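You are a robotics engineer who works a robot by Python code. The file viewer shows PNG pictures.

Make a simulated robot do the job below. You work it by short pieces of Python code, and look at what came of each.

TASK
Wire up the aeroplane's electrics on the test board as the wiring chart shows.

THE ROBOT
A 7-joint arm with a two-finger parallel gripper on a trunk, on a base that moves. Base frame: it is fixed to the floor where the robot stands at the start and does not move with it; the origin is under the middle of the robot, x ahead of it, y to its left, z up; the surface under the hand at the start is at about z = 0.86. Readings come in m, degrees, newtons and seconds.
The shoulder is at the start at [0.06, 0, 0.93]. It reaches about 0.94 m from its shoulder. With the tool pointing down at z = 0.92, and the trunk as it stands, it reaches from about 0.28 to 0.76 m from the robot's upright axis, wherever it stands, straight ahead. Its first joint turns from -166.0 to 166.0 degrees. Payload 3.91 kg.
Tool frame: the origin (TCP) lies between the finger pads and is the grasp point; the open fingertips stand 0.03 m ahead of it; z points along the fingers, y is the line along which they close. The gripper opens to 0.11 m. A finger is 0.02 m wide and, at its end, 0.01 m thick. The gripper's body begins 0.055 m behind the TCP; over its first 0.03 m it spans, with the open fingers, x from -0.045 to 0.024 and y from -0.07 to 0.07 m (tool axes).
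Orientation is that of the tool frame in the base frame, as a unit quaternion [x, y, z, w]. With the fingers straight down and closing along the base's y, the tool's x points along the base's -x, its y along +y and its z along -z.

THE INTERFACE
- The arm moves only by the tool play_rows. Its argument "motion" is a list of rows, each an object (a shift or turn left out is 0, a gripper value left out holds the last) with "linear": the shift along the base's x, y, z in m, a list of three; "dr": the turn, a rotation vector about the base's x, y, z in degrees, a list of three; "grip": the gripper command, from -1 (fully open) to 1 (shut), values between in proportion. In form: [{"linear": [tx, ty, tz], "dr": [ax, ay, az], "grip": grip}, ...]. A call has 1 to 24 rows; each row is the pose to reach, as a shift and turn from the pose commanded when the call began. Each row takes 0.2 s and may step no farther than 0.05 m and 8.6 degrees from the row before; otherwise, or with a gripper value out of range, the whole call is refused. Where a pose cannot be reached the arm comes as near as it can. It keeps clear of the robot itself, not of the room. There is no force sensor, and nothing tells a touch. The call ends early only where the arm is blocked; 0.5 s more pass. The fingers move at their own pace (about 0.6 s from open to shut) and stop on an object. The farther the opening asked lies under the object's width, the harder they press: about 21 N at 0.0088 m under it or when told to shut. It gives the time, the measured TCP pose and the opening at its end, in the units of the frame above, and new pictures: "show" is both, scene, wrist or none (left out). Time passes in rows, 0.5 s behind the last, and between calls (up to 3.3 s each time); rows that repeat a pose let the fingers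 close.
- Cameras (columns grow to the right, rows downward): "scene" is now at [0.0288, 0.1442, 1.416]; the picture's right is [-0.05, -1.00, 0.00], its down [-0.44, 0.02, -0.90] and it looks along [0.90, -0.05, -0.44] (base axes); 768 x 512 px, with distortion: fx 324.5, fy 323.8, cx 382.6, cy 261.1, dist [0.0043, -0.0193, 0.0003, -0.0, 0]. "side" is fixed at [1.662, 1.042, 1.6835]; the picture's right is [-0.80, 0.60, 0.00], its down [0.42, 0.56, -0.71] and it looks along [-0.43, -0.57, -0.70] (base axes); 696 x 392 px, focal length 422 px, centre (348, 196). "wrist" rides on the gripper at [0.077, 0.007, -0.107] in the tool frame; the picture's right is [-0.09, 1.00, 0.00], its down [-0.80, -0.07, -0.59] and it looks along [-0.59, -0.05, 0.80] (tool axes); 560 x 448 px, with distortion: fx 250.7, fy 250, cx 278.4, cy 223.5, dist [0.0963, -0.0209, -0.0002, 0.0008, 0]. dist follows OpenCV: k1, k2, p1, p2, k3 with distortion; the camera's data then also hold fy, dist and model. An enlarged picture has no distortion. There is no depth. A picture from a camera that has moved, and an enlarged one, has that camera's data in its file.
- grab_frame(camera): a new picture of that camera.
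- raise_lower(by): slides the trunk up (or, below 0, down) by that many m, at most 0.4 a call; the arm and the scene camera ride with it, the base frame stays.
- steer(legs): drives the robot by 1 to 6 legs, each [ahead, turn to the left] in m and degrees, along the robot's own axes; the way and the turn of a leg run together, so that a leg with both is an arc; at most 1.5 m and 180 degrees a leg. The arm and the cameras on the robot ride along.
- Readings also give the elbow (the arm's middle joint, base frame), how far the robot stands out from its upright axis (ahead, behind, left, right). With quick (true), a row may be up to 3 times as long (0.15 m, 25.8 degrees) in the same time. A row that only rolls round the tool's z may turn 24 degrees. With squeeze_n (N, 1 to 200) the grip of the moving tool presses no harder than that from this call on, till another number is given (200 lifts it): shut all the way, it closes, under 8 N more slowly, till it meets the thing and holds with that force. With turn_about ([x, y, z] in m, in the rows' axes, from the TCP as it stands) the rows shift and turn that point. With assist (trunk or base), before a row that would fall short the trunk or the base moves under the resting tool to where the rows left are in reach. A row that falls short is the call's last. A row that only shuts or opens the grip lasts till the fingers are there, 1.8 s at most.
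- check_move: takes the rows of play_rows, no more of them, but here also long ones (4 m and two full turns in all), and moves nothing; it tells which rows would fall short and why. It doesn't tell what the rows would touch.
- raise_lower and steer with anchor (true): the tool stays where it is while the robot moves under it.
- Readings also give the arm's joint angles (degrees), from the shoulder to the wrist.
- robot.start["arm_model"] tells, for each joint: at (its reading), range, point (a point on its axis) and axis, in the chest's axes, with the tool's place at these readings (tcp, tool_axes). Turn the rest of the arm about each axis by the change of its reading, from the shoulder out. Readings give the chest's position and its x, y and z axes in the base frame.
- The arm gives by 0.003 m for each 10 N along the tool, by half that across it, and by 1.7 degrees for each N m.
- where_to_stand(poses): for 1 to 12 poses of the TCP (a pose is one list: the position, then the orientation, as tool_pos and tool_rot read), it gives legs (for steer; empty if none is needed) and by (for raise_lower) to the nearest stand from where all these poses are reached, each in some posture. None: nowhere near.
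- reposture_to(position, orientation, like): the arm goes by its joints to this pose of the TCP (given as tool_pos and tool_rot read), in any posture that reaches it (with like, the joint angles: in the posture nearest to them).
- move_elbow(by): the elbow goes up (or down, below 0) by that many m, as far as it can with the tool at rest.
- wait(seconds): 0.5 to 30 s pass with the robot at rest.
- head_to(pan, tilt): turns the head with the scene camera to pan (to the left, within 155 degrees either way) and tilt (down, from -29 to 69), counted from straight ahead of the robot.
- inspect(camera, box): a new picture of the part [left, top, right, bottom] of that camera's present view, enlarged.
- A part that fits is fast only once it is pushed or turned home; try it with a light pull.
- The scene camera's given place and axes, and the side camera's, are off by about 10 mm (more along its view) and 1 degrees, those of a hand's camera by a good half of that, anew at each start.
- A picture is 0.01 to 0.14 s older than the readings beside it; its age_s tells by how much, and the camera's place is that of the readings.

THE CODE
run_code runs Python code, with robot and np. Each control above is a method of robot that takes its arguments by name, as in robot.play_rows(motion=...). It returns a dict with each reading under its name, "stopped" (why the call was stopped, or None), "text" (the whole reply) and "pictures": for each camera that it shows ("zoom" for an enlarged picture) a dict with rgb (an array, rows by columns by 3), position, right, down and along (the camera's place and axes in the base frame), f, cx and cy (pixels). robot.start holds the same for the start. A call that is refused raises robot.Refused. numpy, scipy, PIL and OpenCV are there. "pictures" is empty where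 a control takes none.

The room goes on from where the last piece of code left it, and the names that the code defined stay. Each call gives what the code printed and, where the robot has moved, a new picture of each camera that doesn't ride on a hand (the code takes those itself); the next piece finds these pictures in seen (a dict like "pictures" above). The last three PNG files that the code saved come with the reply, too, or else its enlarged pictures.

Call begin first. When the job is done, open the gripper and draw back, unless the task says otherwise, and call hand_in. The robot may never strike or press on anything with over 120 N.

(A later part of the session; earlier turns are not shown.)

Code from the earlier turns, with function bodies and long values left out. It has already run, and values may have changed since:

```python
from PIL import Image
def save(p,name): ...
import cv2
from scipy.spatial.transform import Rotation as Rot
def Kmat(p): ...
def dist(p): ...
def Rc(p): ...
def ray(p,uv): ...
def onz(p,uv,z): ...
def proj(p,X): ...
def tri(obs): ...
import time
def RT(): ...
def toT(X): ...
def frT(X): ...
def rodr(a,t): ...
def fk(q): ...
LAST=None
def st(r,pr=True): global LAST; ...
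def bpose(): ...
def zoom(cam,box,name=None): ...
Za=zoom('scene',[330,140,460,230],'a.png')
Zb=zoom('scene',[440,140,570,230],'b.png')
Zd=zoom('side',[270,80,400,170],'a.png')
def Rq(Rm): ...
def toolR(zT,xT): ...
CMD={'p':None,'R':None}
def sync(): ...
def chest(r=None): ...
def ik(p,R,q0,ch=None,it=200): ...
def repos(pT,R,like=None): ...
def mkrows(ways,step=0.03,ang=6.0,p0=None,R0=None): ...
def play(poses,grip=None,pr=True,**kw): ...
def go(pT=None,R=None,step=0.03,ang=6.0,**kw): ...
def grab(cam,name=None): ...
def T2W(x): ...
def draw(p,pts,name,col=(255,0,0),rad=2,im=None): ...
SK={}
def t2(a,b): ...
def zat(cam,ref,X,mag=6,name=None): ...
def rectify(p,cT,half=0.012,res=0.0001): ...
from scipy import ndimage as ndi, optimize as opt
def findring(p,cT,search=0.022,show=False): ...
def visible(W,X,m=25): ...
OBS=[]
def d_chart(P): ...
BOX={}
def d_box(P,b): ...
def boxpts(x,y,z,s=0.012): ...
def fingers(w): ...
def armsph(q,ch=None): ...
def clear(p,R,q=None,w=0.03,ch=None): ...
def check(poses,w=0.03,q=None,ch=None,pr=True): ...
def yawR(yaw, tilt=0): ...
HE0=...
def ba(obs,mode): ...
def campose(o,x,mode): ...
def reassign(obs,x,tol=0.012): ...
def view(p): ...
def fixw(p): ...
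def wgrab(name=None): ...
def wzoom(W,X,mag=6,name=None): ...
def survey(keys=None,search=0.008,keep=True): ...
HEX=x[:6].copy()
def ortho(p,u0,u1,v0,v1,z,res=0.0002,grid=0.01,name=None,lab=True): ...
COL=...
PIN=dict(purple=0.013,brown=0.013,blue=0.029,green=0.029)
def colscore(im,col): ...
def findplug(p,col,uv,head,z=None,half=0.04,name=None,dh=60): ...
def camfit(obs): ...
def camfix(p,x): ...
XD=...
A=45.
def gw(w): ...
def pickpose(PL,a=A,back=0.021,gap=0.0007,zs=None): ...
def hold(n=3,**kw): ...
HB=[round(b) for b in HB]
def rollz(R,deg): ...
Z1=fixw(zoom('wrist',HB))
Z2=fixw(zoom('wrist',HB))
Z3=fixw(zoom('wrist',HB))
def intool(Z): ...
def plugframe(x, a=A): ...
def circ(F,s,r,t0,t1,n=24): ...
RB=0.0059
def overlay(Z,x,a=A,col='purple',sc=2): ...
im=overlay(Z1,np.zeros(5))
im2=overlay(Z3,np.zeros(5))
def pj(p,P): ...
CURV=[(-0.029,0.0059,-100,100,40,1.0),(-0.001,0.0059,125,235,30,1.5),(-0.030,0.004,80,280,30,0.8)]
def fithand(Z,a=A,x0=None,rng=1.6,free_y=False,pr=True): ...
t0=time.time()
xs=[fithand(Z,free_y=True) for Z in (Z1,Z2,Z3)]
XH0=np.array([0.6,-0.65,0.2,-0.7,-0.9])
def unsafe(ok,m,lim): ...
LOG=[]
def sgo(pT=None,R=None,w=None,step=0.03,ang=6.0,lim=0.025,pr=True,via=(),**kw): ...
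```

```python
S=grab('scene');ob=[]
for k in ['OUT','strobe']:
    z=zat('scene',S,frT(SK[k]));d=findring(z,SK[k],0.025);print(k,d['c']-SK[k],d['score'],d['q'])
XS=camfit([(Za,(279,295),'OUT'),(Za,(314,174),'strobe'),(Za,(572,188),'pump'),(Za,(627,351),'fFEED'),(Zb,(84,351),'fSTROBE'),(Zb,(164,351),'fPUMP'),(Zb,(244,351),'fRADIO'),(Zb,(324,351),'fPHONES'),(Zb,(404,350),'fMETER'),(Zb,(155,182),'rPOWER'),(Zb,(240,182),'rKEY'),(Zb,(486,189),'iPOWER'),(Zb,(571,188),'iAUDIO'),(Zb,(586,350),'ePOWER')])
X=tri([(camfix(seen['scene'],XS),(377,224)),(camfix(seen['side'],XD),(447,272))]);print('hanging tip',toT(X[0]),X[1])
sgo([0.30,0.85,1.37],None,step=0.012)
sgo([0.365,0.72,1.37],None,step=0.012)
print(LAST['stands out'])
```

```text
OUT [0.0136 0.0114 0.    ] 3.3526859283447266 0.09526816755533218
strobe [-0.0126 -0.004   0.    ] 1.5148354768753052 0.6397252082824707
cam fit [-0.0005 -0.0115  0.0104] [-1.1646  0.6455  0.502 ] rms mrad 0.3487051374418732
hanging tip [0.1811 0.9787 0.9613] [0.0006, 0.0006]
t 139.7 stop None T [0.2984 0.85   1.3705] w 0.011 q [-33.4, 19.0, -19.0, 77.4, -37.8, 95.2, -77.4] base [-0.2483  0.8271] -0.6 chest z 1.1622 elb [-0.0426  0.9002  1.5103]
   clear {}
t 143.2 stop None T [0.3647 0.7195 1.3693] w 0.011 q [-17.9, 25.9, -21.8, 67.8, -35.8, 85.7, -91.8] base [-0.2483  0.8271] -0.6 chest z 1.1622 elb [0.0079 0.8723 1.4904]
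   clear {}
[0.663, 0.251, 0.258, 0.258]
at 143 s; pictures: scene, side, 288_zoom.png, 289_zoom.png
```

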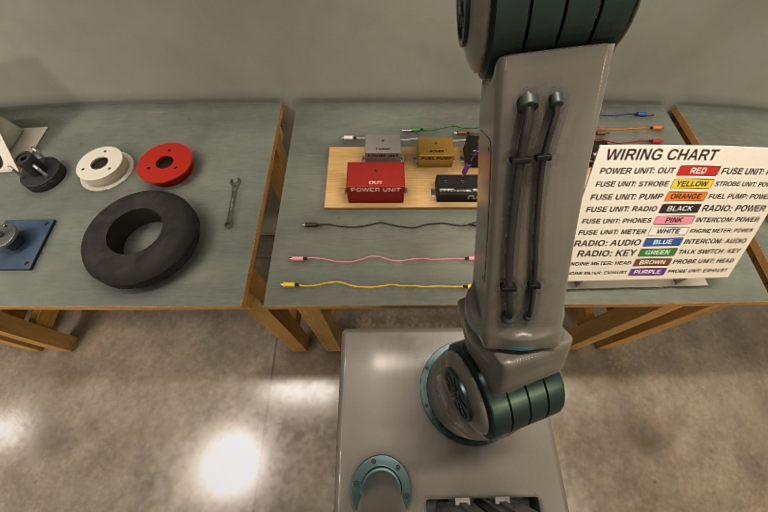

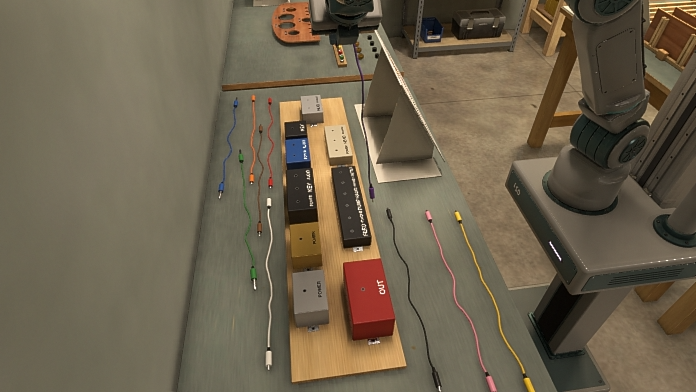

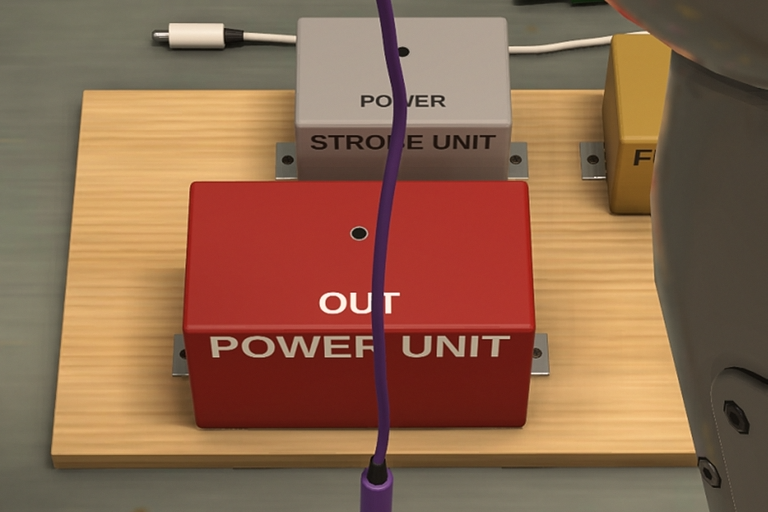

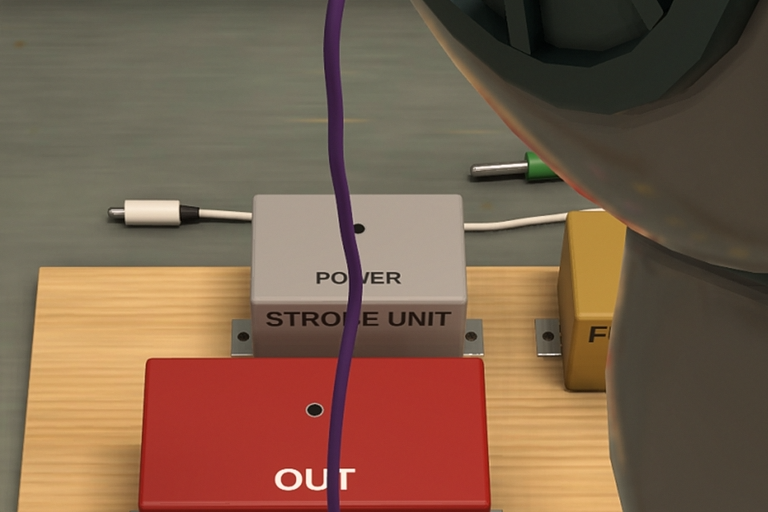

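```python
def tiny(): Image.new('RGB',(8,8)).save('t.png')
r=st(robot.steer(legs=[[0.21,0]],anchor=True));print(r['text']);sync()
W=wgrab('a.png')
```

```text
t 151.7 stop None T [0.3645 0.72   1.3691] w 0.011 q [-26.6, -8.4, -17.3, 109.0, -47.1, 87.9, -76.9] base [-0.0319  0.8253] 0.0 chest z 1.1625 elb [0.0156 0.8076 1.5452]
time: 151.7
tool_pos: [1.2296, 0.4386, 1.3691]
tool_rot: [-0.485, 0.786, -0.199, -0.329]
width: 0.011
joint angles: [-26.6, -8.4, -17.3, 109.0, -47.1, 87.9, -76.9]
elbow: [0.966, 0.6835, 1.5452]
trunk travel left (down, up): [-0.607, 0.003]
robot x, y, heading: [0.933, 0.7219, -28.8]
stands out: [0.454, 0.25, 0.258, 0.258]
chest position: [0.9313, 0.7233, 1.1625]
chest axes: [[0.8756, -0.483, -0.0004], [0.483, 0.8756, -0.0001], [0.0003, -0.0001, 1.0]]
head pan, tilt: [0.0, 61.9]
at 152 s; pictures: scene, side, a.png
```

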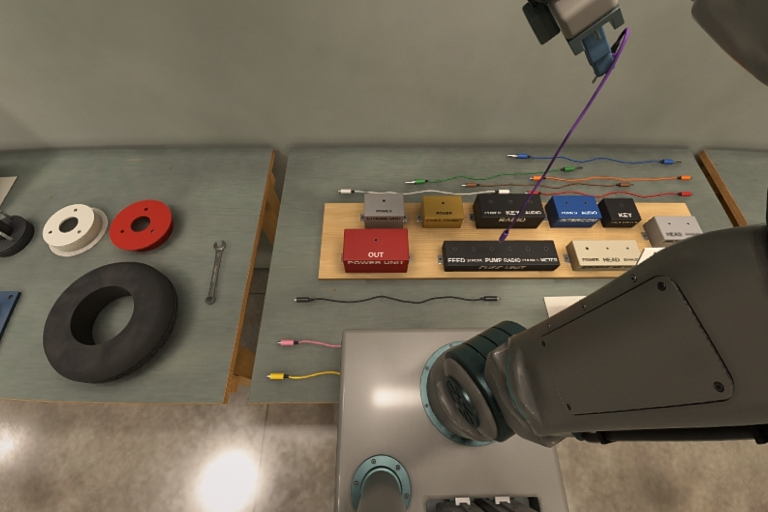

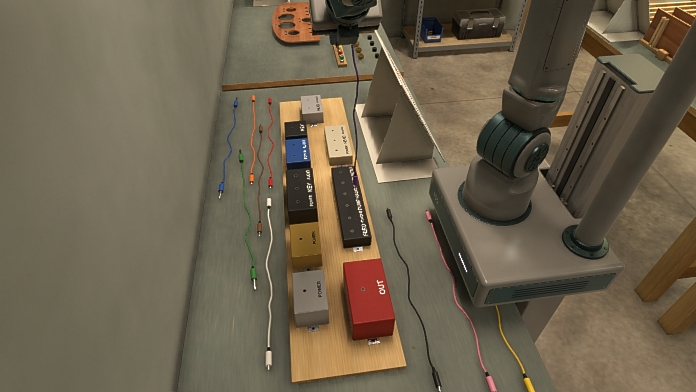

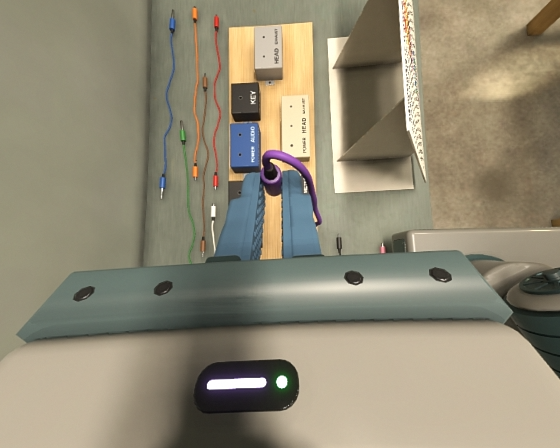

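```python
robot.wait(seconds=8)
S=camfix(grab('scene'),XS);D=camfix(grab('side'),XD)
Zs=camfix(zoom('scene',[560,185,710,285],'a.png'),XS)
Z1=camfix(zat('scene',S,frT([0.335,0.71,0.98]),4,'b.png'),XS);Z2=camfix(zat('side',D,frT([0.335,0.71,0.98]),4,'c.png'),XD)
```

```text
at 160 s; pictures: scene, side, a.png, b.png, c.png
```

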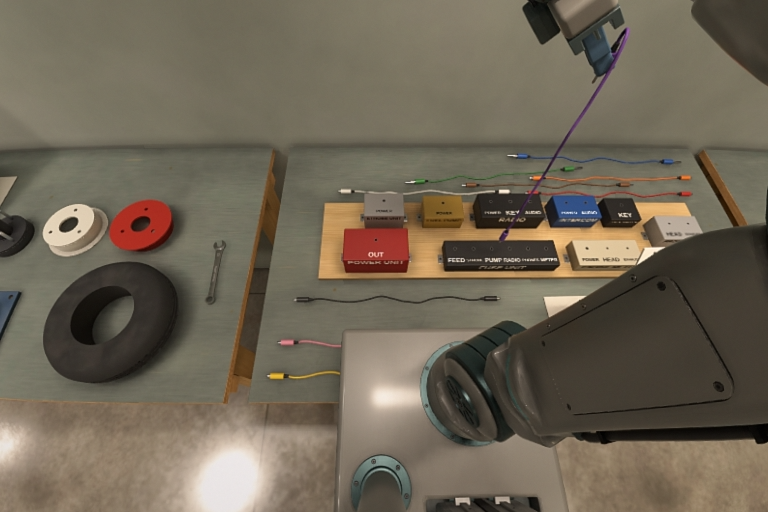

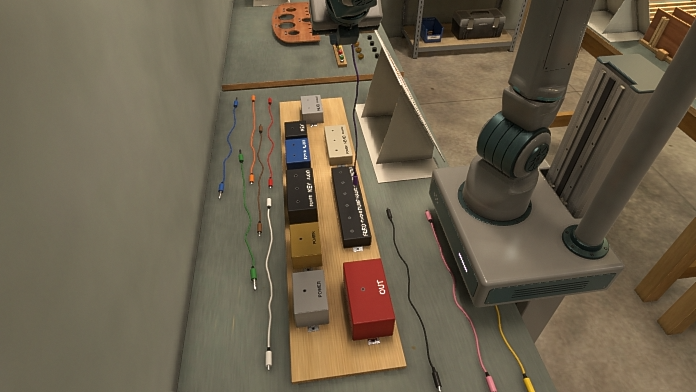

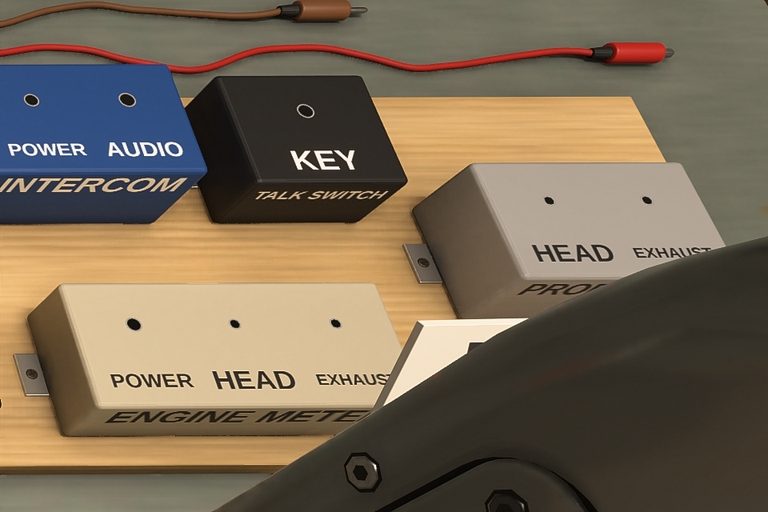

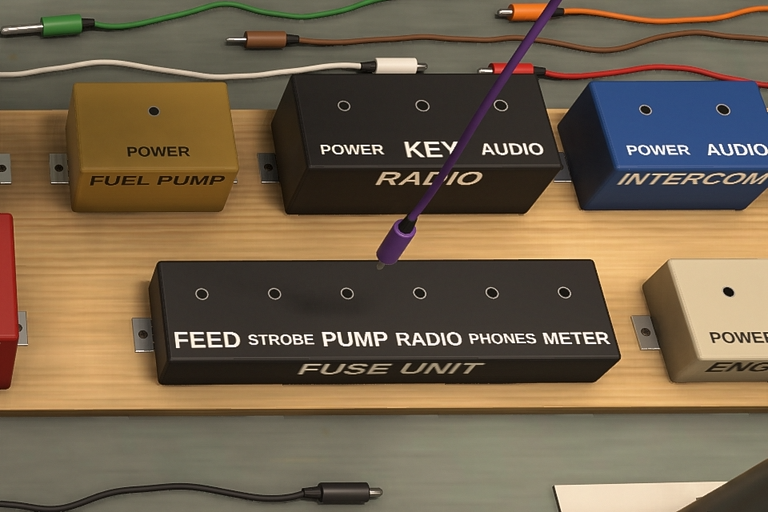

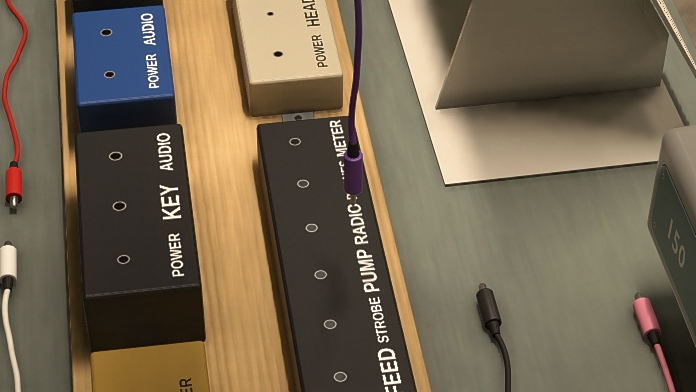

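```python
X=tri([(Z1,(380,268)),(Z2,(353,201))]);tip=toT(X[0]);print(tip,X[1]);off=tip-toT(CMD['p']);print(off)
ZdF=camfix(Zd,XD)
for k,a,b in [('iPOWER',(31,100),(171,328)),('iAUDIO',(127,100),(167,283)),('ePOWER',(133,324),(355,306)),('eHEAD',(235,324),(346,262)),('eEXH',(335,323),(338,221)),('tKEY',(305,111),(162,210)),('pHEAD',(549,201),(234,122)),('pEXH',(647,200),(230,87))]:
    X=tri([(Zs,a),(ZdF,b)]);print(k,toT(X[0]),X[1],SK[k])
RI=yawR(90,A)
p1=np.array([0.336,0.70,0.9077+0.006])-off
sgo(p1+[0,0,0.02],RI,step=0.006);robot.wait(seconds=3)
sgo(p1+[0,-0.004,-0.008],RI,step=0.004)
sgo(p1+[0,-0.07,-0.03],RI,step=0.008)
sgo(p1+[0,-0.15,-0.09],RI,step=0.01)
W=wgrab('a.png')
```

```text
[0.3315 0.7097 0.9744] [0.0006, 0.0006]
[-0.0331 -0.0102 -0.3947]
iPOWER [0.4752 0.4976 0.9234] [0.0003, 0.0003] [0.4745 0.4983 0.9238]
iAUDIO [0.4754 0.447  0.9223] [0.0002, 0.0002] [0.4753 0.4457 0.9216]
ePOWER [0.3502 0.474  0.9089] [0.0002, 0.0002] [0.3501 0.472  0.9075]
eHEAD [0.3502 0.4231 0.9082] [0.0003, 0.0003] [0.3502 0.4217 0.9075]
eEXH [0.35   0.3737 0.9083] [0.0003, 0.0003] [0.35   0.3722 0.9075]
tKEY [0.4747 0.3475 0.9127] [0.0004, 0.0004] [0.4748 0.3502 0.915 ]
pHEAD [0.4145 0.247  0.9171] [0.0005, 0.0005] [0.4146 0.2427 0.915 ]
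pEXH [0.4138 0.1981 0.9181] [0.0004, 0.0004] [0.4138 0.1923 0.915 ]
t 161.8 stop None T [0.3683 0.709  1.3278] w 0.011 q [-25.2, -6.4, -18.5, 113.7, -46.9, 82.4, -72.3] base [-0.032   0.8254] 0.0 chest z 1.1625 elb [0.0262 0.8137 1.5411]
   clear {}
t 166.8 stop None T [0.3696 0.7063 1.3006] w 0.011 q [-24.6, -5.2, -18.9, 117.3, -47.4, 78.4, -69.6] base [-0.032   0.8254] 0.0 chest z 1.1625 elb [0.0311 0.8131 1.543 ]
   clear {}
t 169.4 stop None T [0.3693 0.6404 1.279 ] w 0.0109 q [-19.2, -4.1, -24.6, 119.8, -50.7, 68.5, -73.9] base [-0.032   0.8254] 0.0 chest z 1.1625 elb [0.0386 0.8108 1.5417]
   clear {}
t 172.2 stop None T [0.3692 0.5605 1.2179] w 0.0109 q [-11.3, 3.4, -31.8, 123.2, -54.9, 50.8, -74.9] base [-0.032   0.8254] 0.0 chest z 1.1625 elb [0.0844 0.8173 1.5396]
   clear {}
at 172 s; pictures: scene, side, a.png
```

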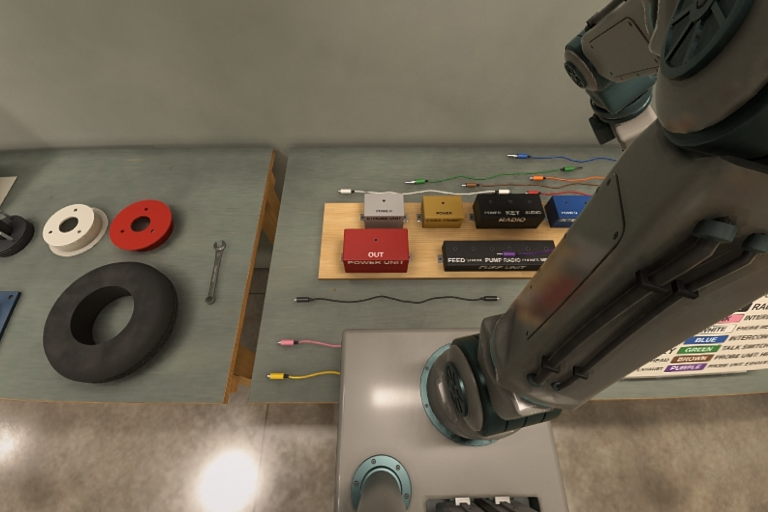

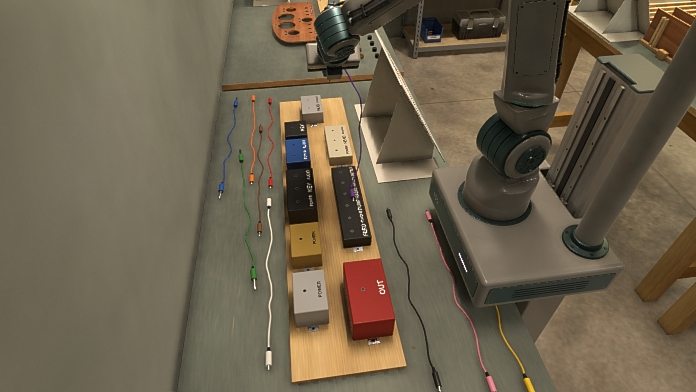

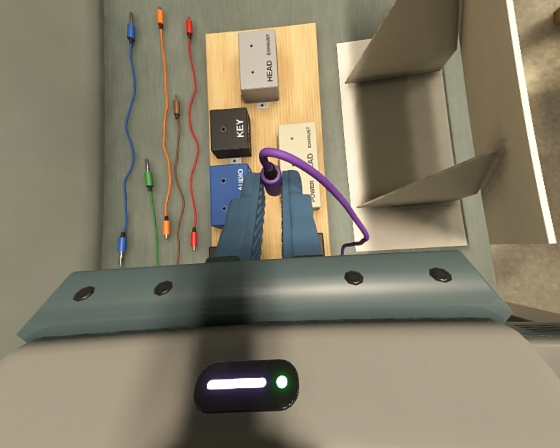

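```python
for k,v in dict(iPOWER=[0.4752,0.4976,0.9228],iAUDIO=[0.4754,0.447,0.9228],ePOWER=[0.3502,0.4735,0.908],eHEAD=[0.3502,0.4231,0.908],eEXH=[0.35,0.3733,0.908],tKEY=[0.4747,0.3475,0.9127],pHEAD=[0.4145,0.247,0.9177],pEXH=[0.4138,0.1978,0.9177]).items(): SK[k]=np.array(v)
BOX['probe'][2:]+=[0.005,0.004,0.003];BOX['talk'][4]=0.913
RK=['iPOWER','iAUDIO','ePOWER','eHEAD','eEXH','tKEY','pHEAD','pEXH']
for p in [[0.365,0.49,1.15],[0.36,0.44,1.09],[0.355,0.415,1.03]]:
    sgo(p,RI,step=0.012)
    for k,d in survey(RK,0.008): print(k,(d['c']-SK[k])*1000,round(d['score'],2))
save(OBS[-1]['W'],'a.png')
```

```text
t 174.6 stop None T [0.3638 0.4902 1.1506] w 0.0109 q [-2.7, 15.4, -36.3, 123.9, -60.0, 32.9, -71.7] base [-0.032   0.8254] 0.0 chest z 1.1625 elb [0.1563 0.8099 1.521 ]
   clear {}
iAUDIO [-1.1257 -1.0978  0.    ] 2.33
tKEY [-1.1416 -1.591   0.    ] 3.0
pHEAD [-1.5586 -0.8481  0.    ] 2.43
pEXH [-1.1994 -1.7691  0.    ] 2.44
t 176.6 stop None T [0.3588 0.4404 1.0894] w 0.0109 q [0.9, 28.1, -41.9, 122.6, -65.8, 18.6, -64.2] base [-0.032   0.8254] 0.0 chest z 1.1628 elb [0.2284 0.7967 1.484 ]
   clear {}
tKEY [-1.38   -1.6223  0.    ] 2.93
pHEAD [-1.703  -0.5911  0.    ] 2.35
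pEXH [-1.4129 -1.3923  0.    ] 2.43
t 178.2 stop None T [0.3546 0.4159 1.0301] w 0.0109 q [-5.0, 46.0, -55.3, 121.8, -74.5, 0.9, -46.7] base [-0.032   0.8254] 0.0 chest z 1.1628 elb [0.3163 0.823  1.4086]
   clear {'h_chart': 0.068}
tKEY [-1.0573 -1.0712  0.    ] 2.74
pHEAD [-1.3044  0.1449  0.    ] 2.32
pEXH [-1.0044 -0.3891  0.    ] 2.45
at 179 s; pictures: scene, side, a.png
```

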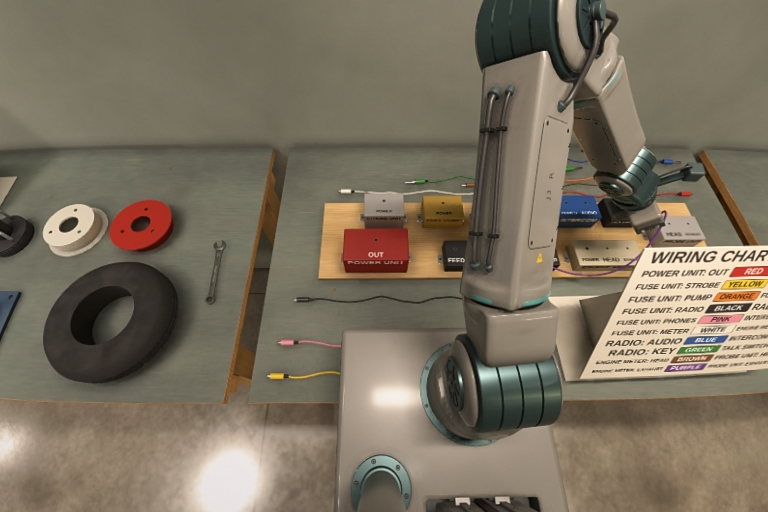

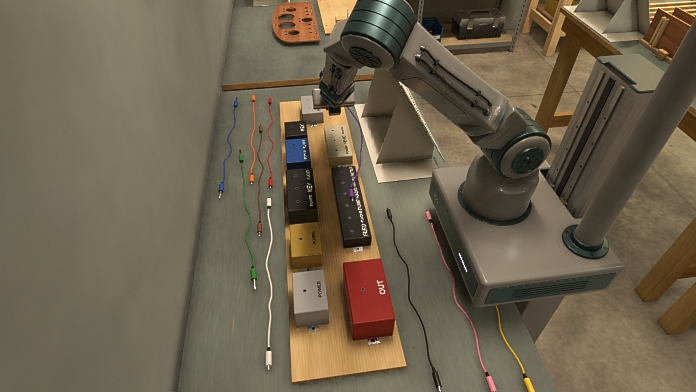

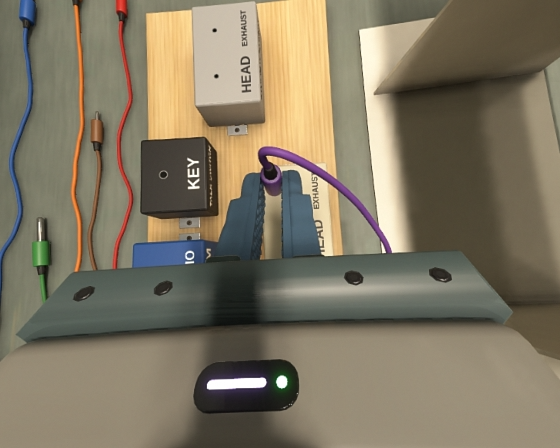

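```python
PIN.update(purple=0.012,brown=0.012)
def handfit(a=A,x0=None,rng=1.6,pr=True):
    Z=fixw(zoom('wrist',HB));return Z,fithand(Z,a,x0,rng,pr=pr)
def tiptool(x,col,a=A):
    F=plugframe(x,a);return F[0]+F[1]*PIN.get(col,0.008)
def insR(yaw,x,a=A): return yawR(yaw,a-(x[3]+0.5)*1.0)
def place(tipT,R,x,col,a=A): return toT(frT(tipT)-R@tiptool(x,col,a))
HB2=[round(273.3-112),round(183-100),round(273.3+112),round(183+80)]
def look(k,x,col,a=A,search=0.004,name=None):
    Z=fixw(zoom('wrist',HB));d=findring(Z,SK[k],search);tp=toT(Z['tool'][0]+Z['tool'][1]@tiptool(x,col,a))
    im=overlay(Z,x,a,col,sc=1);cv2.circle(im,tuple(int(round(t)) for t in d['uv']),3,(0,255,255),-1)
    if name: Image.fromarray(im).save(name)
    print('  hole-SK',np.round((d['c']-SK[k])*1000,2),'hole-tip',np.round((d['c']-tp)*1000,2),'score',round(d['score'],2),'q',round(d['q'],2))
    return d,tp,im,Z
Z,XH=handfit()
k='eEXH';col='purple';yaw=90
RI=insR(yaw,XH);hv=np.array([np.cos(np.radians(yaw)),np.sin(np.radians(yaw)),0])
print('plug axis in T',RT().T@RI@plugframe(XH)[1])
SK[k]=SK[k]+[-0.0012,-0.0008,0]
sgo(place(SK[k]-hv*0.006+[0,0,0.03],RI,XH,col),RI,step=0.012)
sgo(place(SK[k]-hv*0.006+[0,0,0.010],RI,XH,col),RI,step=0.006)
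d,tp,im,Z=look(k,XH,col,name='a.png')
V1=fixw(zoom('wrist',HB2,'b.png'))
```

```text
hand fit [ 0.69 -0.59  0.02 -0.61 -0.37] edges [0.6  0.79 0.9 ]
plug axis in T [ 0.0064  0.0087 -0.9999]
t 179.9 stop None T [0.3479 0.3893 0.9845] w 0.0109 q [-6.4, 63.0, -63.8, 119.4, -65.4, -14.3, -46.5] base [-0.032   0.8254] 0.0 chest z 1.1623 elb [0.3746 0.8293 1.3179]
   clear {'h_chart': 0.055, 'f_box': 0.049}
t 181.1 stop None T [0.3473 0.3896 0.9663] w 0.0109 q [-6.8, 67.2, -64.0, 119.1, -61.1, -16.5, -47.6] base [-0.032   0.8254] 0.0 chest z 1.1623 elb [0.3856 0.8334 1.2934]
   clear {'h_chart': 0.052, 'f_tab': 0.077, 'h_box': 0.067, 'f_box': 0.029}
  hole-SK [-0.67 -0.93  0.  ] hole-tip [  0.     5.07 -10.14] score 1.05 q 2.97
at 181 s; pictures: scene, side, a.png, b.png
```

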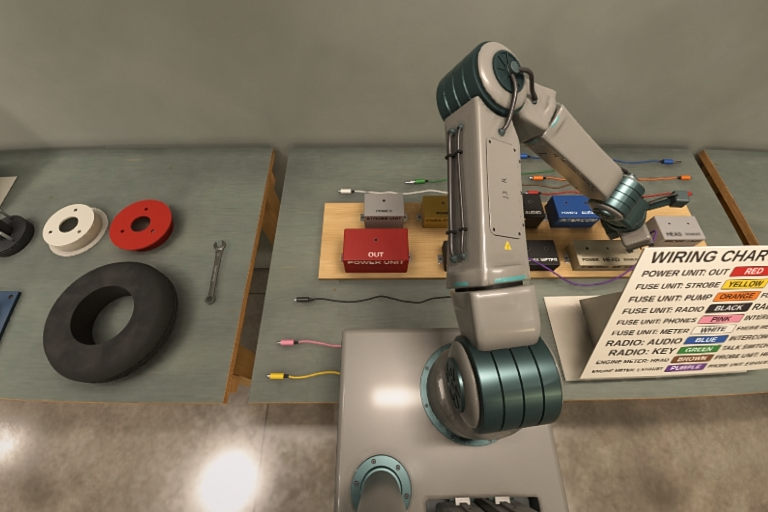

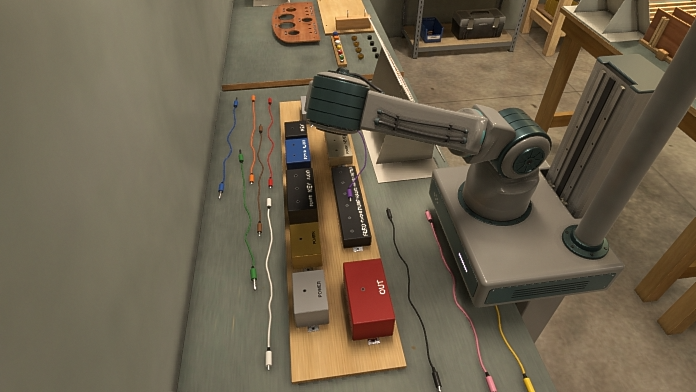

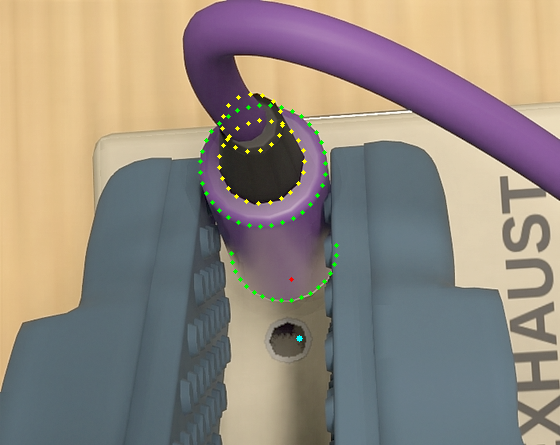

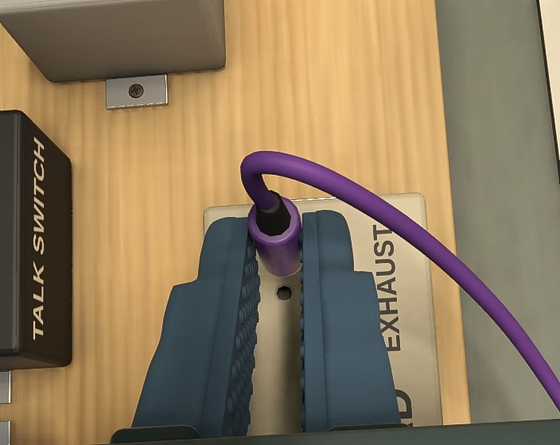

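```python
RIN={k:0.00305 for k in SK}
for k_ in ['eHEAD','eEXH','pHEAD','pEXH']: RIN[k_]=0.00195
for k_ in ['rKEY','rAUDIO','iAUDIO','tKEY']: RIN[k_]=0.00345
def ringfit(Z,cT,rin,search=0.004,free_r=False):
    res=0.0001;half=search+0.006;n=int(round(half/res))
    f=cv2.GaussianBlur(np.log(rectify(Z,cT,half,res).astype(np.float32)+15),(0,0),1.2)
    gx=cv2.Sobel(f,cv2.CV_32F,1,0)/8;gy=cv2.Sobel(f,cv2.CV_32F,0,1)/8;a11=(gx*gx).sum(2);a12=(gx*gy).sum(2);a22=(gy*gy).sum(2)
    th=np.linspace(0,2*np.pi,60,endpoint=False);nx,ny=np.cos(th),np.sin(th)
    def sc(i,j,r):
        c=[np.add.outer(i,r*ny),np.add.outer(j,r*nx)];m=lambda A_:ndi.map_coordinates(A_,c,order=1,mode='nearest');A1,A2,A3=m(a11),m(a12),m(a22)
        e=np.sqrt(np.maximum(A1*nx*nx+2*A2*nx*ny+A3*ny*ny,0));tt=np.sqrt(np.maximum(A1*ny*ny-2*A2*nx*ny+A3*nx*nx,0));e=np.maximum(e-tt,0);return (e/(e+0.08)).mean(-1)
    tot=lambda i,j,r:0.7*sc(i,j,r)+0.3*sc(i,j,r+7)
    s=int(search/res);I,J=np.mgrid[n-s:n+s+1:2,n-s:n+s+1:2].astype(float);S_=tot(I.ravel(),J.ravel(),rin/res);b=S_.argmax();x0=np.array([I.ravel()[b],J.ravel()[b],rin/res])
    o=opt.minimize(lambda x:-tot(np.array([x[0]]),np.array([x[1]]),x[2])[0]+0.003*(x[2]-rin/res)**2,x0,method='Nelder-Mead',options=dict(initial_simplex=np.vstack([x0,x0+np.eye(3)]),xatol=0.02,fatol=1e-5))
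    c=np.array([cT[0]-(o.x[0]-n)*res,cT[1]-(o.x[1]-n)*res,cT[2]]);return dict(c=c,uv=proj(Z,frT(c)),score=-o.fun,r=o.x[2]*res)
def look(k,x,col,a=A,search=0.004,name=None,Z=None):
    Z=Z or fixw(zoom('wrist',HB));d=ringfit(Z,SK[k],RIN[k],search);tp=toT(Z['tool'][0]+Z['tool'][1]@tiptool(x,col,a))
    im=overlay(Z,x,a,col,sc=1);th=np.linspace(0,2*np.pi,16,endpoint=False)
    for u in proj(Z,frT(d['c']+np.c_[np.cos(th),np.sin(th),0*th]*d['r'])): cv2.circle(im,(int(round(u[0])),int(round(u[1]))),1,(0,255,255),-1)
    if name: Image.fromarray(im).save(name)
    print('  hole-SK',np.round((d['c']-SK[k])*1000,2),'hole-tip',np.round((d['c']-tp)*1000,2),'score',round(d['score'],2),'r',round(d['r']*1000,2))
    return d,tp,im,Z
d,tp,im,Z=look(k,XH,col,Z=Z);print(d['uv'])
# masks and registration of the unit's top face, to follow the hole once it is hidden
def unit_of(k): return [n for n,b in BOX.items() if n!='board' and b[0]<SK[k][0]<b[1] and b[2]<SK[k][1]<b[3]][0]
def face(V,k,col):
    b=BOX[unit_of(k)];u0,u1=b[0]-0.004,b[1]+0.004;v0,v1=max(b[2]-0.004,SK[k][1]-0.06),min(b[3]+0.004,SK[k][1]+0.06);z=SK[k][2]
    m=np.full(V['rgb'].shape,255,np.uint8);cv2.fillPoly(m,[np.array([(122,445),(165,275),(195,200),(235,185),(315,185),(360,200),(392,270),(410,412),(560,405),(560,445)])],(0,0,0));m[420:]=0;m[:3]=0;m[:,:3]=0;m[:,-3:]=0
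    im=ortho(V,u0,u1,v0,v1,z,0.0002,0);mk=ortho(dict(V,rgb=m),u0,u1,v0,v1,z,0.0002,0)[...,0]>250
    g=cv2.GaussianBlur(im.astype(np.float32).mean(2),(0,0),1.0);g=g-cv2.GaussianBlur(g,(0,0),5);return g,ndi.binary_erosion(mk,iterations=6),im
def register(V1,V2,k,col,pr=True):
    g1,m1,_=face(V1,k,col);g2,m2,_=face(V2,k,col);I,J=np.nonzero(m1&m2&(np.abs(g1)>4))
    if len(I)<300: print('  reg: too little');return np.zeros(3),0
    a=g1[I,J]
    def cost(x):
        b=ndi.map_coordinates(g2,[I+x[0],J+x[1]],order=1,mode='nearest');return np.mean(np.minimum(np.abs(a-b)/(np.abs(a)+3),1.0))
    G=[(cost((i,j)),i,j) for i in range(-14,15,2) for j in range(-14,15,2)];_,i,j=min(G);x0=np.array([i,j],float)
    o=opt.minimize(cost,x0,method='Nelder-Mead',options=dict(initial_simplex=np.vstack([x0,x0+np.eye(2)]),xatol=0.02,fatol=1e-5))
    return np.array([-o.x[0],-o.x[1],0])*0.0002,1-o.fun
def shift(dT,**kw): return go(toT(CMD['p'])+np.array(dT),None,pr=False,**kw)
def track(V1,hole,k,x,col,a=A):
    V2=fixw(zoom('wrist',HB2));s,q=register(V1,V2,k,col);tp=toT(V2['tool'][0]+V2['tool'][1]@tiptool(x,col,a));e=hole+s-tp
    print('  tracked hole-tip',np.round(e*1000,2),'reg',np.round(s[:2]*1000,2),round(q,2));return e,q
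hole=d['c'];e=hole-tp
shift([e[0],e[1],e[2]+0.003],step=0.004);hold(2,pr=False)
e,q=track(V1,hole,k,XH,col)
Image.fromarray(im).save('a.png')
```

```text
hole-SK [ 0.53 -0.81  0.  ] hole-tip [  1.2    5.2  -10.14] score 0.48 r 2.07
[289.7409 339.718 ]
  tracked hole-tip [ 0.19  1.68 -2.87] reg [0.69 1.95] 0.39
at 183 s; pictures: scene, side, a.png
```

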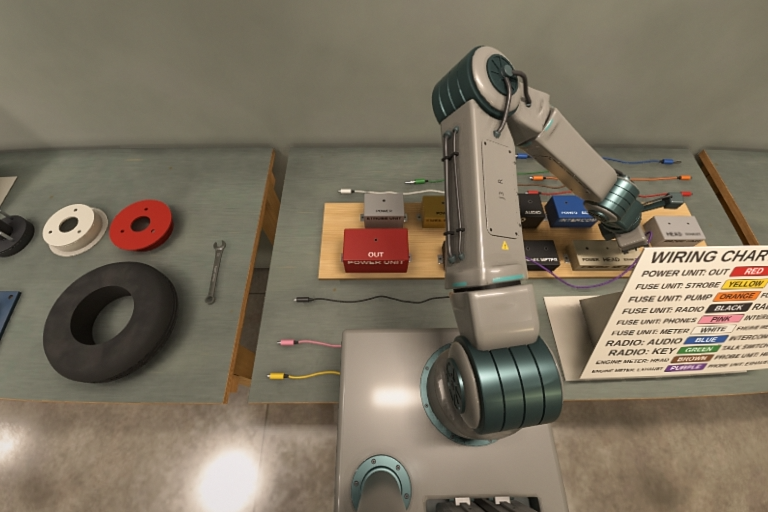

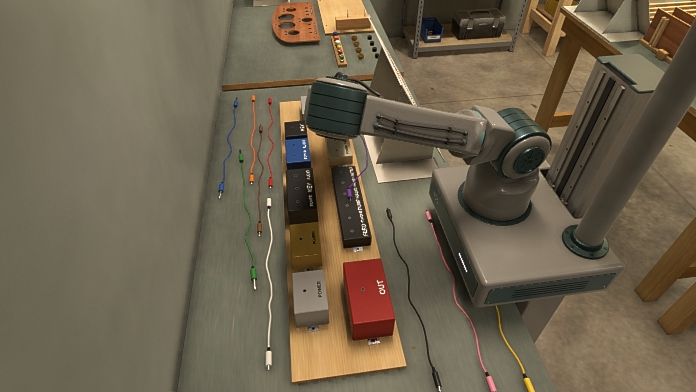

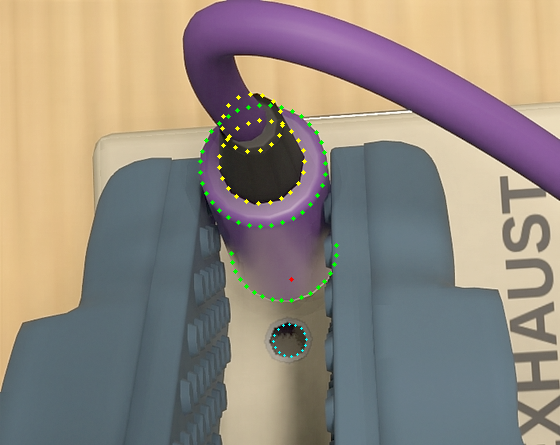

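```python
V2=fixw(zoom('wrist',HB2));g1,m1,i1=face(V1,k,col);g2,m2,i2=face(V2,k,col)
Image.fromarray(np.hstack([i1,i2,np.dstack([np.clip(128+3*g1,0,255)*m1,np.clip(128+3*g2,0,255)*m2,np.clip(128+3*g2,0,255)*m2]).astype(np.uint8)])).save('a.png')
Z2=fixw(zoom('wrist',HB));Image.fromarray(overlay(Z2,XH,sc=1)).save('b.png')
for V in (V1,V2): print(toT(V['tool'][0]),toT(V['raw']['cmd'][0]),toT(V['raw']['tp']),np.degrees(Rot.from_matrix(V['tool'][1]@V['raw']['cmd'][1].T).as_rotvec()))
```

```text
[0.3471 0.39   0.9653] [0.348  0.3901 0.9651] [0.3473 0.3896 0.9663] [-0.0567 -0.2401  0.117 ]
[0.3488 0.3955 0.958 ] [0.3492 0.3953 0.958 ] [0.3492 0.395  0.9577] [-0.0538 -0.222   0.0945]
at 183 s; pictures: a.png, b.png
```

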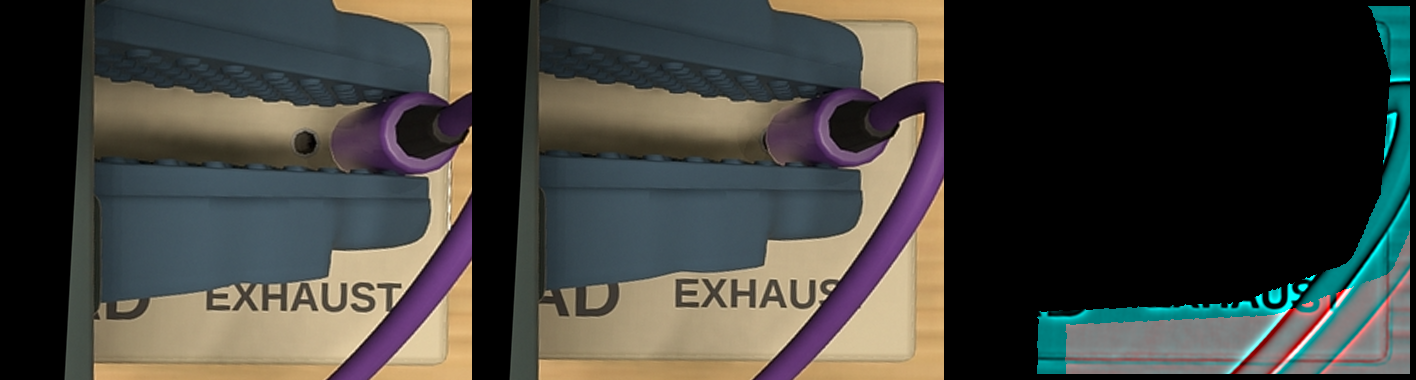

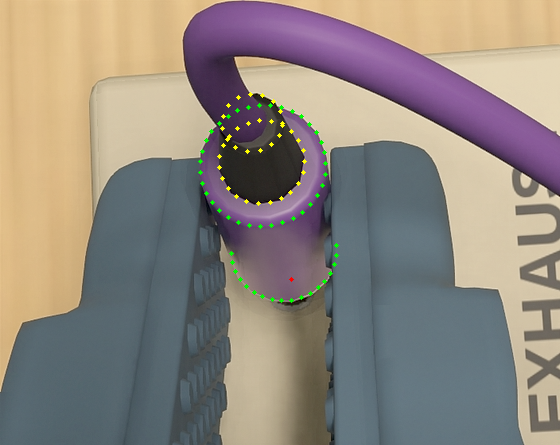

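```python
def face(V,k,col):
    b=BOX[unit_of(k)];u0,u1=b[0]-0.002,b[1]+0.002;v0,v1=max(b[2]-0.002,SK[k][1]-0.07),min(b[3]+0.002,SK[k][1]+0.07);z=SK[k][2]
    m=np.full(V['rgb'].shape,255,np.uint8);cv2.fillPoly(m,[np.array([(125,445),(169,282),(194,280),(203,218),(240,205),(248,190),(300,190),(305,206),(342,208),(356,267),(379,269),(400,415),(560,412),(560,445)])],(0,0,0));m[422:]=0;m[:3]=0;m[:,:3]=0;m[:,-3:]=0
    im=ortho(V,u0,u1,v0,v1,z,0.0002,0);mk=ortho(dict(V,rgb=m),u0,u1,v0,v1,z,0.0002,0)[...,0]>250
    if col not in ('black','white'):
        f=im.astype(float);ch=f/(f.sum(2,keepdims=True)+1);c=np.array(COL[col],float);c/=c.sum();bg=np.median(ch[mk],0)
        if np.linalg.norm(bg-c)>0.08: mk&=~ndi.binary_opening(np.linalg.norm(ch-c,axis=2)<0.45*np.linalg.norm(bg-c),iterations=2)
    g=cv2.GaussianBlur(im.astype(np.float32).mean(2),(0,0),1.0);g=g-cv2.GaussianBlur(g,(0,0),3);return g,ndi.binary_erosion(mk,iterations=6),im
e,q=track(V1,hole,k,XH,col)
if q>0.5 and np.hypot(e[0],e[1])<0.001:
    shift([e[0],e[1],0],step=0.004);hold(1,pr=False);e,q=track(V1,hole,k,XH,col)
    ims=[]
    for dz in [-0.003,-0.002,-0.003]:
        shift([0,0,dz],step=0.001);Z,x=handfit(x0=XH);e,q=track(V1,hole,k,XH,col);ims.append(overlay(Z,XH,sc=1)[50:400,130:430])
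        if abs(x[0]-XH[0])>0.5 or abs(x[3]-XH[3])>2: break
    Image.fromarray(np.hstack(ims)).save('a.png')
```

```text
tracked hole-tip [ 0.14  0.4  -2.87] reg [0.64 0.66] 0.83
  tracked hole-tip [ 0.11 -0.61 -2.7 ] reg [-0.12  0.46] 0.83
  hand fit [ 0.71 -0.49  0.27 -0.85  0.14] edges [0.6 0.7 0.9]
  tracked hole-tip [-0.1  -0.67 -0.23] reg [-0.    0.27] 0.8
  hand fit [ 0.63 -0.49 -0.03 -0.79  0.12] edges [0.6 0.7 0.9]
  tracked hole-tip [-0.17 -0.37  1.94] reg [0.34 0.56] 0.71
  hand fit [ 0.56 -0.59 -0.04 -1.03 -0.29] edges [0.6  0.71 0.9 ]
  tracked hole-tip [0.01 0.24 4.48] reg [0.61 0.64] 0.65
at 186 s; pictures: scene, side, a.png
```

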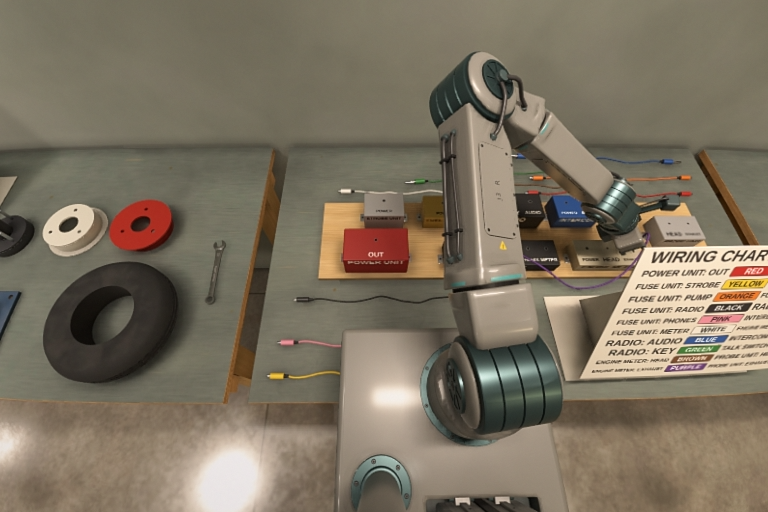

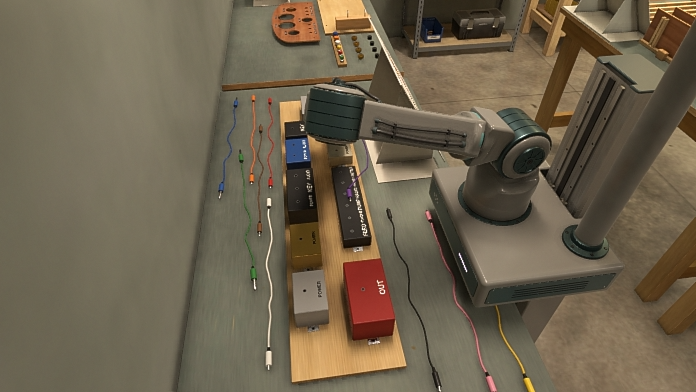

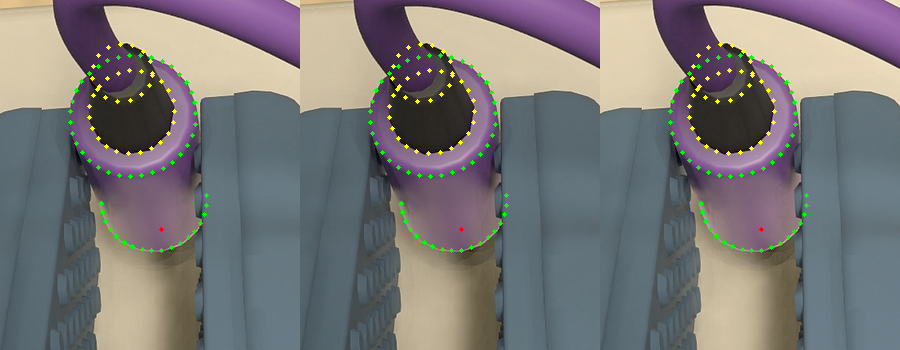

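```python
ims=[]
def cmddepth(k,x,col,a=A): return (SK[k][2]-toT(CMD['p']+CMD['R']@tiptool(x,col,a))[2])*1000
for dz in [-0.003,-0.002,-0.002,-0.001,-0.001]:
    shift([0,0,dz],step=0.001);print('cmd depth',round(cmddepth(k,XH,col),2));Z,x=handfit(x0=XH);e,q=track(V1,hole,k,XH,col);ims.append(overlay(Z,XH,sc=1)[50:400,130:430])
    if abs(x[0]-XH[0])>0.6 or abs(x[3]-XH[3])>2.5: break
Image.fromarray(np.hstack(ims)).save('a.png')
S=camfix(grab('scene'),XS);zat('scene',S,frT(SK[k]+[0,0,0.01]),6,'b.png');
```

```text
cmd depth 8.14
  hand fit [ 0.62 -0.59  0.01 -0.36 -0.38] edges [0.61 0.76 0.9 ]
  tracked hole-tip [-0.33  0.51  6.49] reg [0.34 0.93] 0.69
cmd depth 10.14
  hand fit [ 0.64 -0.58 -0.1  -0.32 -0.37] edges [0.61 0.76 0.89]
  tracked hole-tip [-0.35  0.41  8.56] reg [-0.12  0.38] 0.72
cmd depth 12.14
  hand fit [ 0.66 -0.58  0.03 -0.24 -0.36] edges [0.61 0.76 0.89]
  tracked hole-tip [-0.29  0.58 10.52] reg [0.5  0.86] 0.66
cmd depth 13.14
  hand fit [ 0.62 -0.57 -0.17 -0.29 -0.34] edges [0.61 0.76 0.89]
  tracked hole-tip [-0.28  0.58 11.15] reg [0.53 0.67] 0.65
cmd depth 14.14
  hand fit [ 0.62 -0.57 -0.17 -0.28 -0.33] edges [0.62 0.76 0.89]
  tracked hole-tip [-0.21  0.71 12.07] reg [0.7  0.59] 0.63
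at 189 s; pictures: scene, side, a.png, b.png
```

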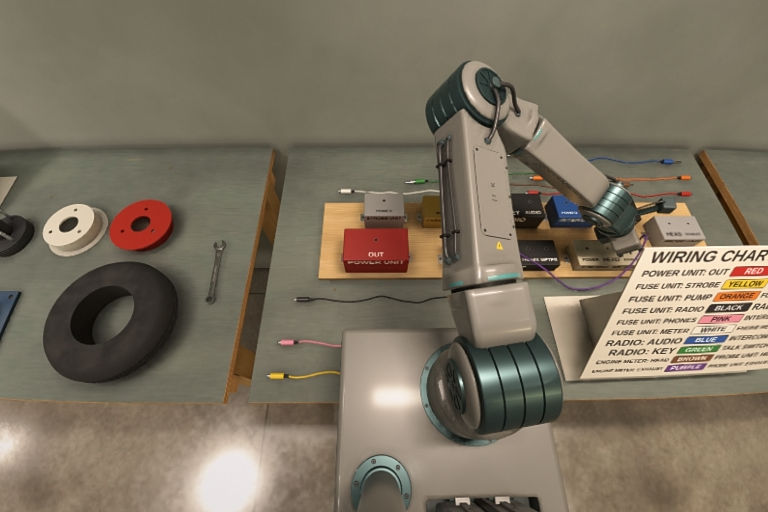

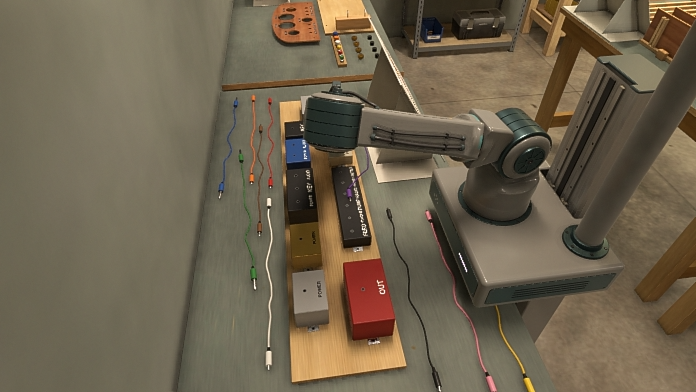

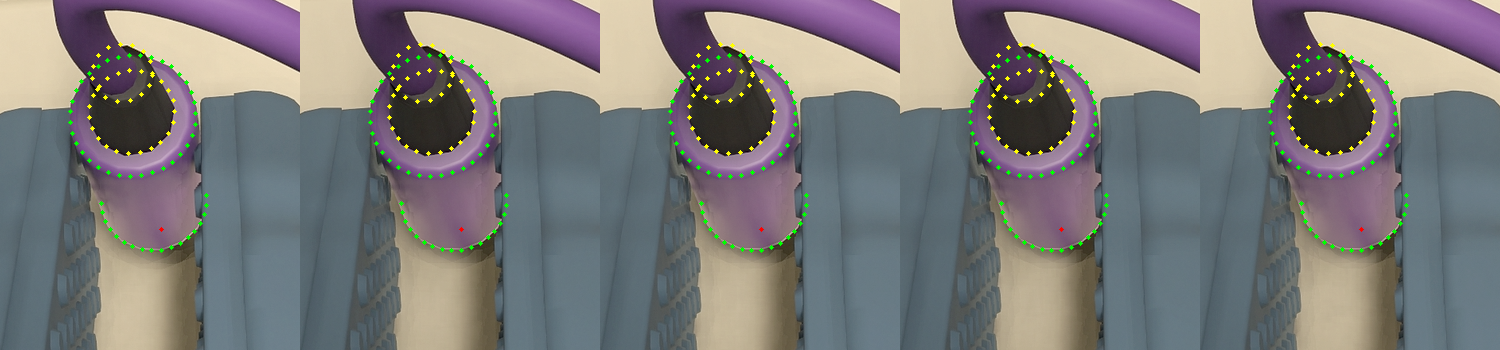

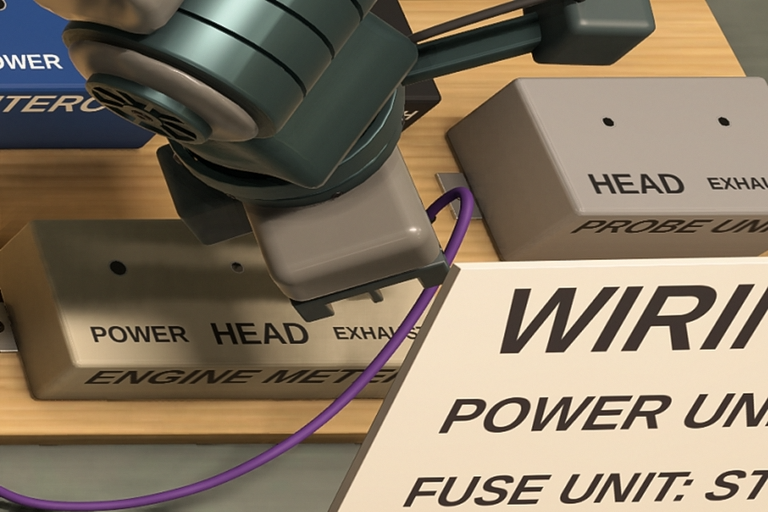

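```python
def measdepth(Z,k,x,col,a=A):
    p,R=campose(Z['raw'],np.zeros(6),'meas');R=R@HE0[1].T;p=p-R@HE0[0];return (SK[k][2]-toT(p+R@tiptool(x,col,a))[2])*1000
ims=[]
for dz in [-0.0015,-0.0015,-0.0015]:
    shift([0,0,dz],step=0.001);Z,x=handfit(x0=XH);print('cmd depth',round(cmddepth(k,XH,col),2),'meas',round(measdepth(Z,k,XH,col),2));ims.append(overlay(Z,XH,sc=1))
    if abs(x[0]-XH[0])>0.6 or abs(x[3]-XH[3])>2.5 or x[2]<-1.2: break
Image.fromarray(np.hstack(ims)).save('a.png')
```

```text
hand fit [ 0.61 -0.57 -0.22 -0.23 -0.34] edges [0.61 0.76 0.89]
cmd depth 15.64 meas 11.21
  hand fit [ 0.61 -0.58 -0.24 -0.21 -0.34] edges [0.62 0.74 0.89]
cmd depth 17.14 meas 11.65
  hand fit [ 0.7  -0.53 -0.16  0.12 -0.16] edges [0.62 0.61 0.89]
cmd depth 18.64 meas 14.92
at 191 s; pictures: scene, side, a.png
```

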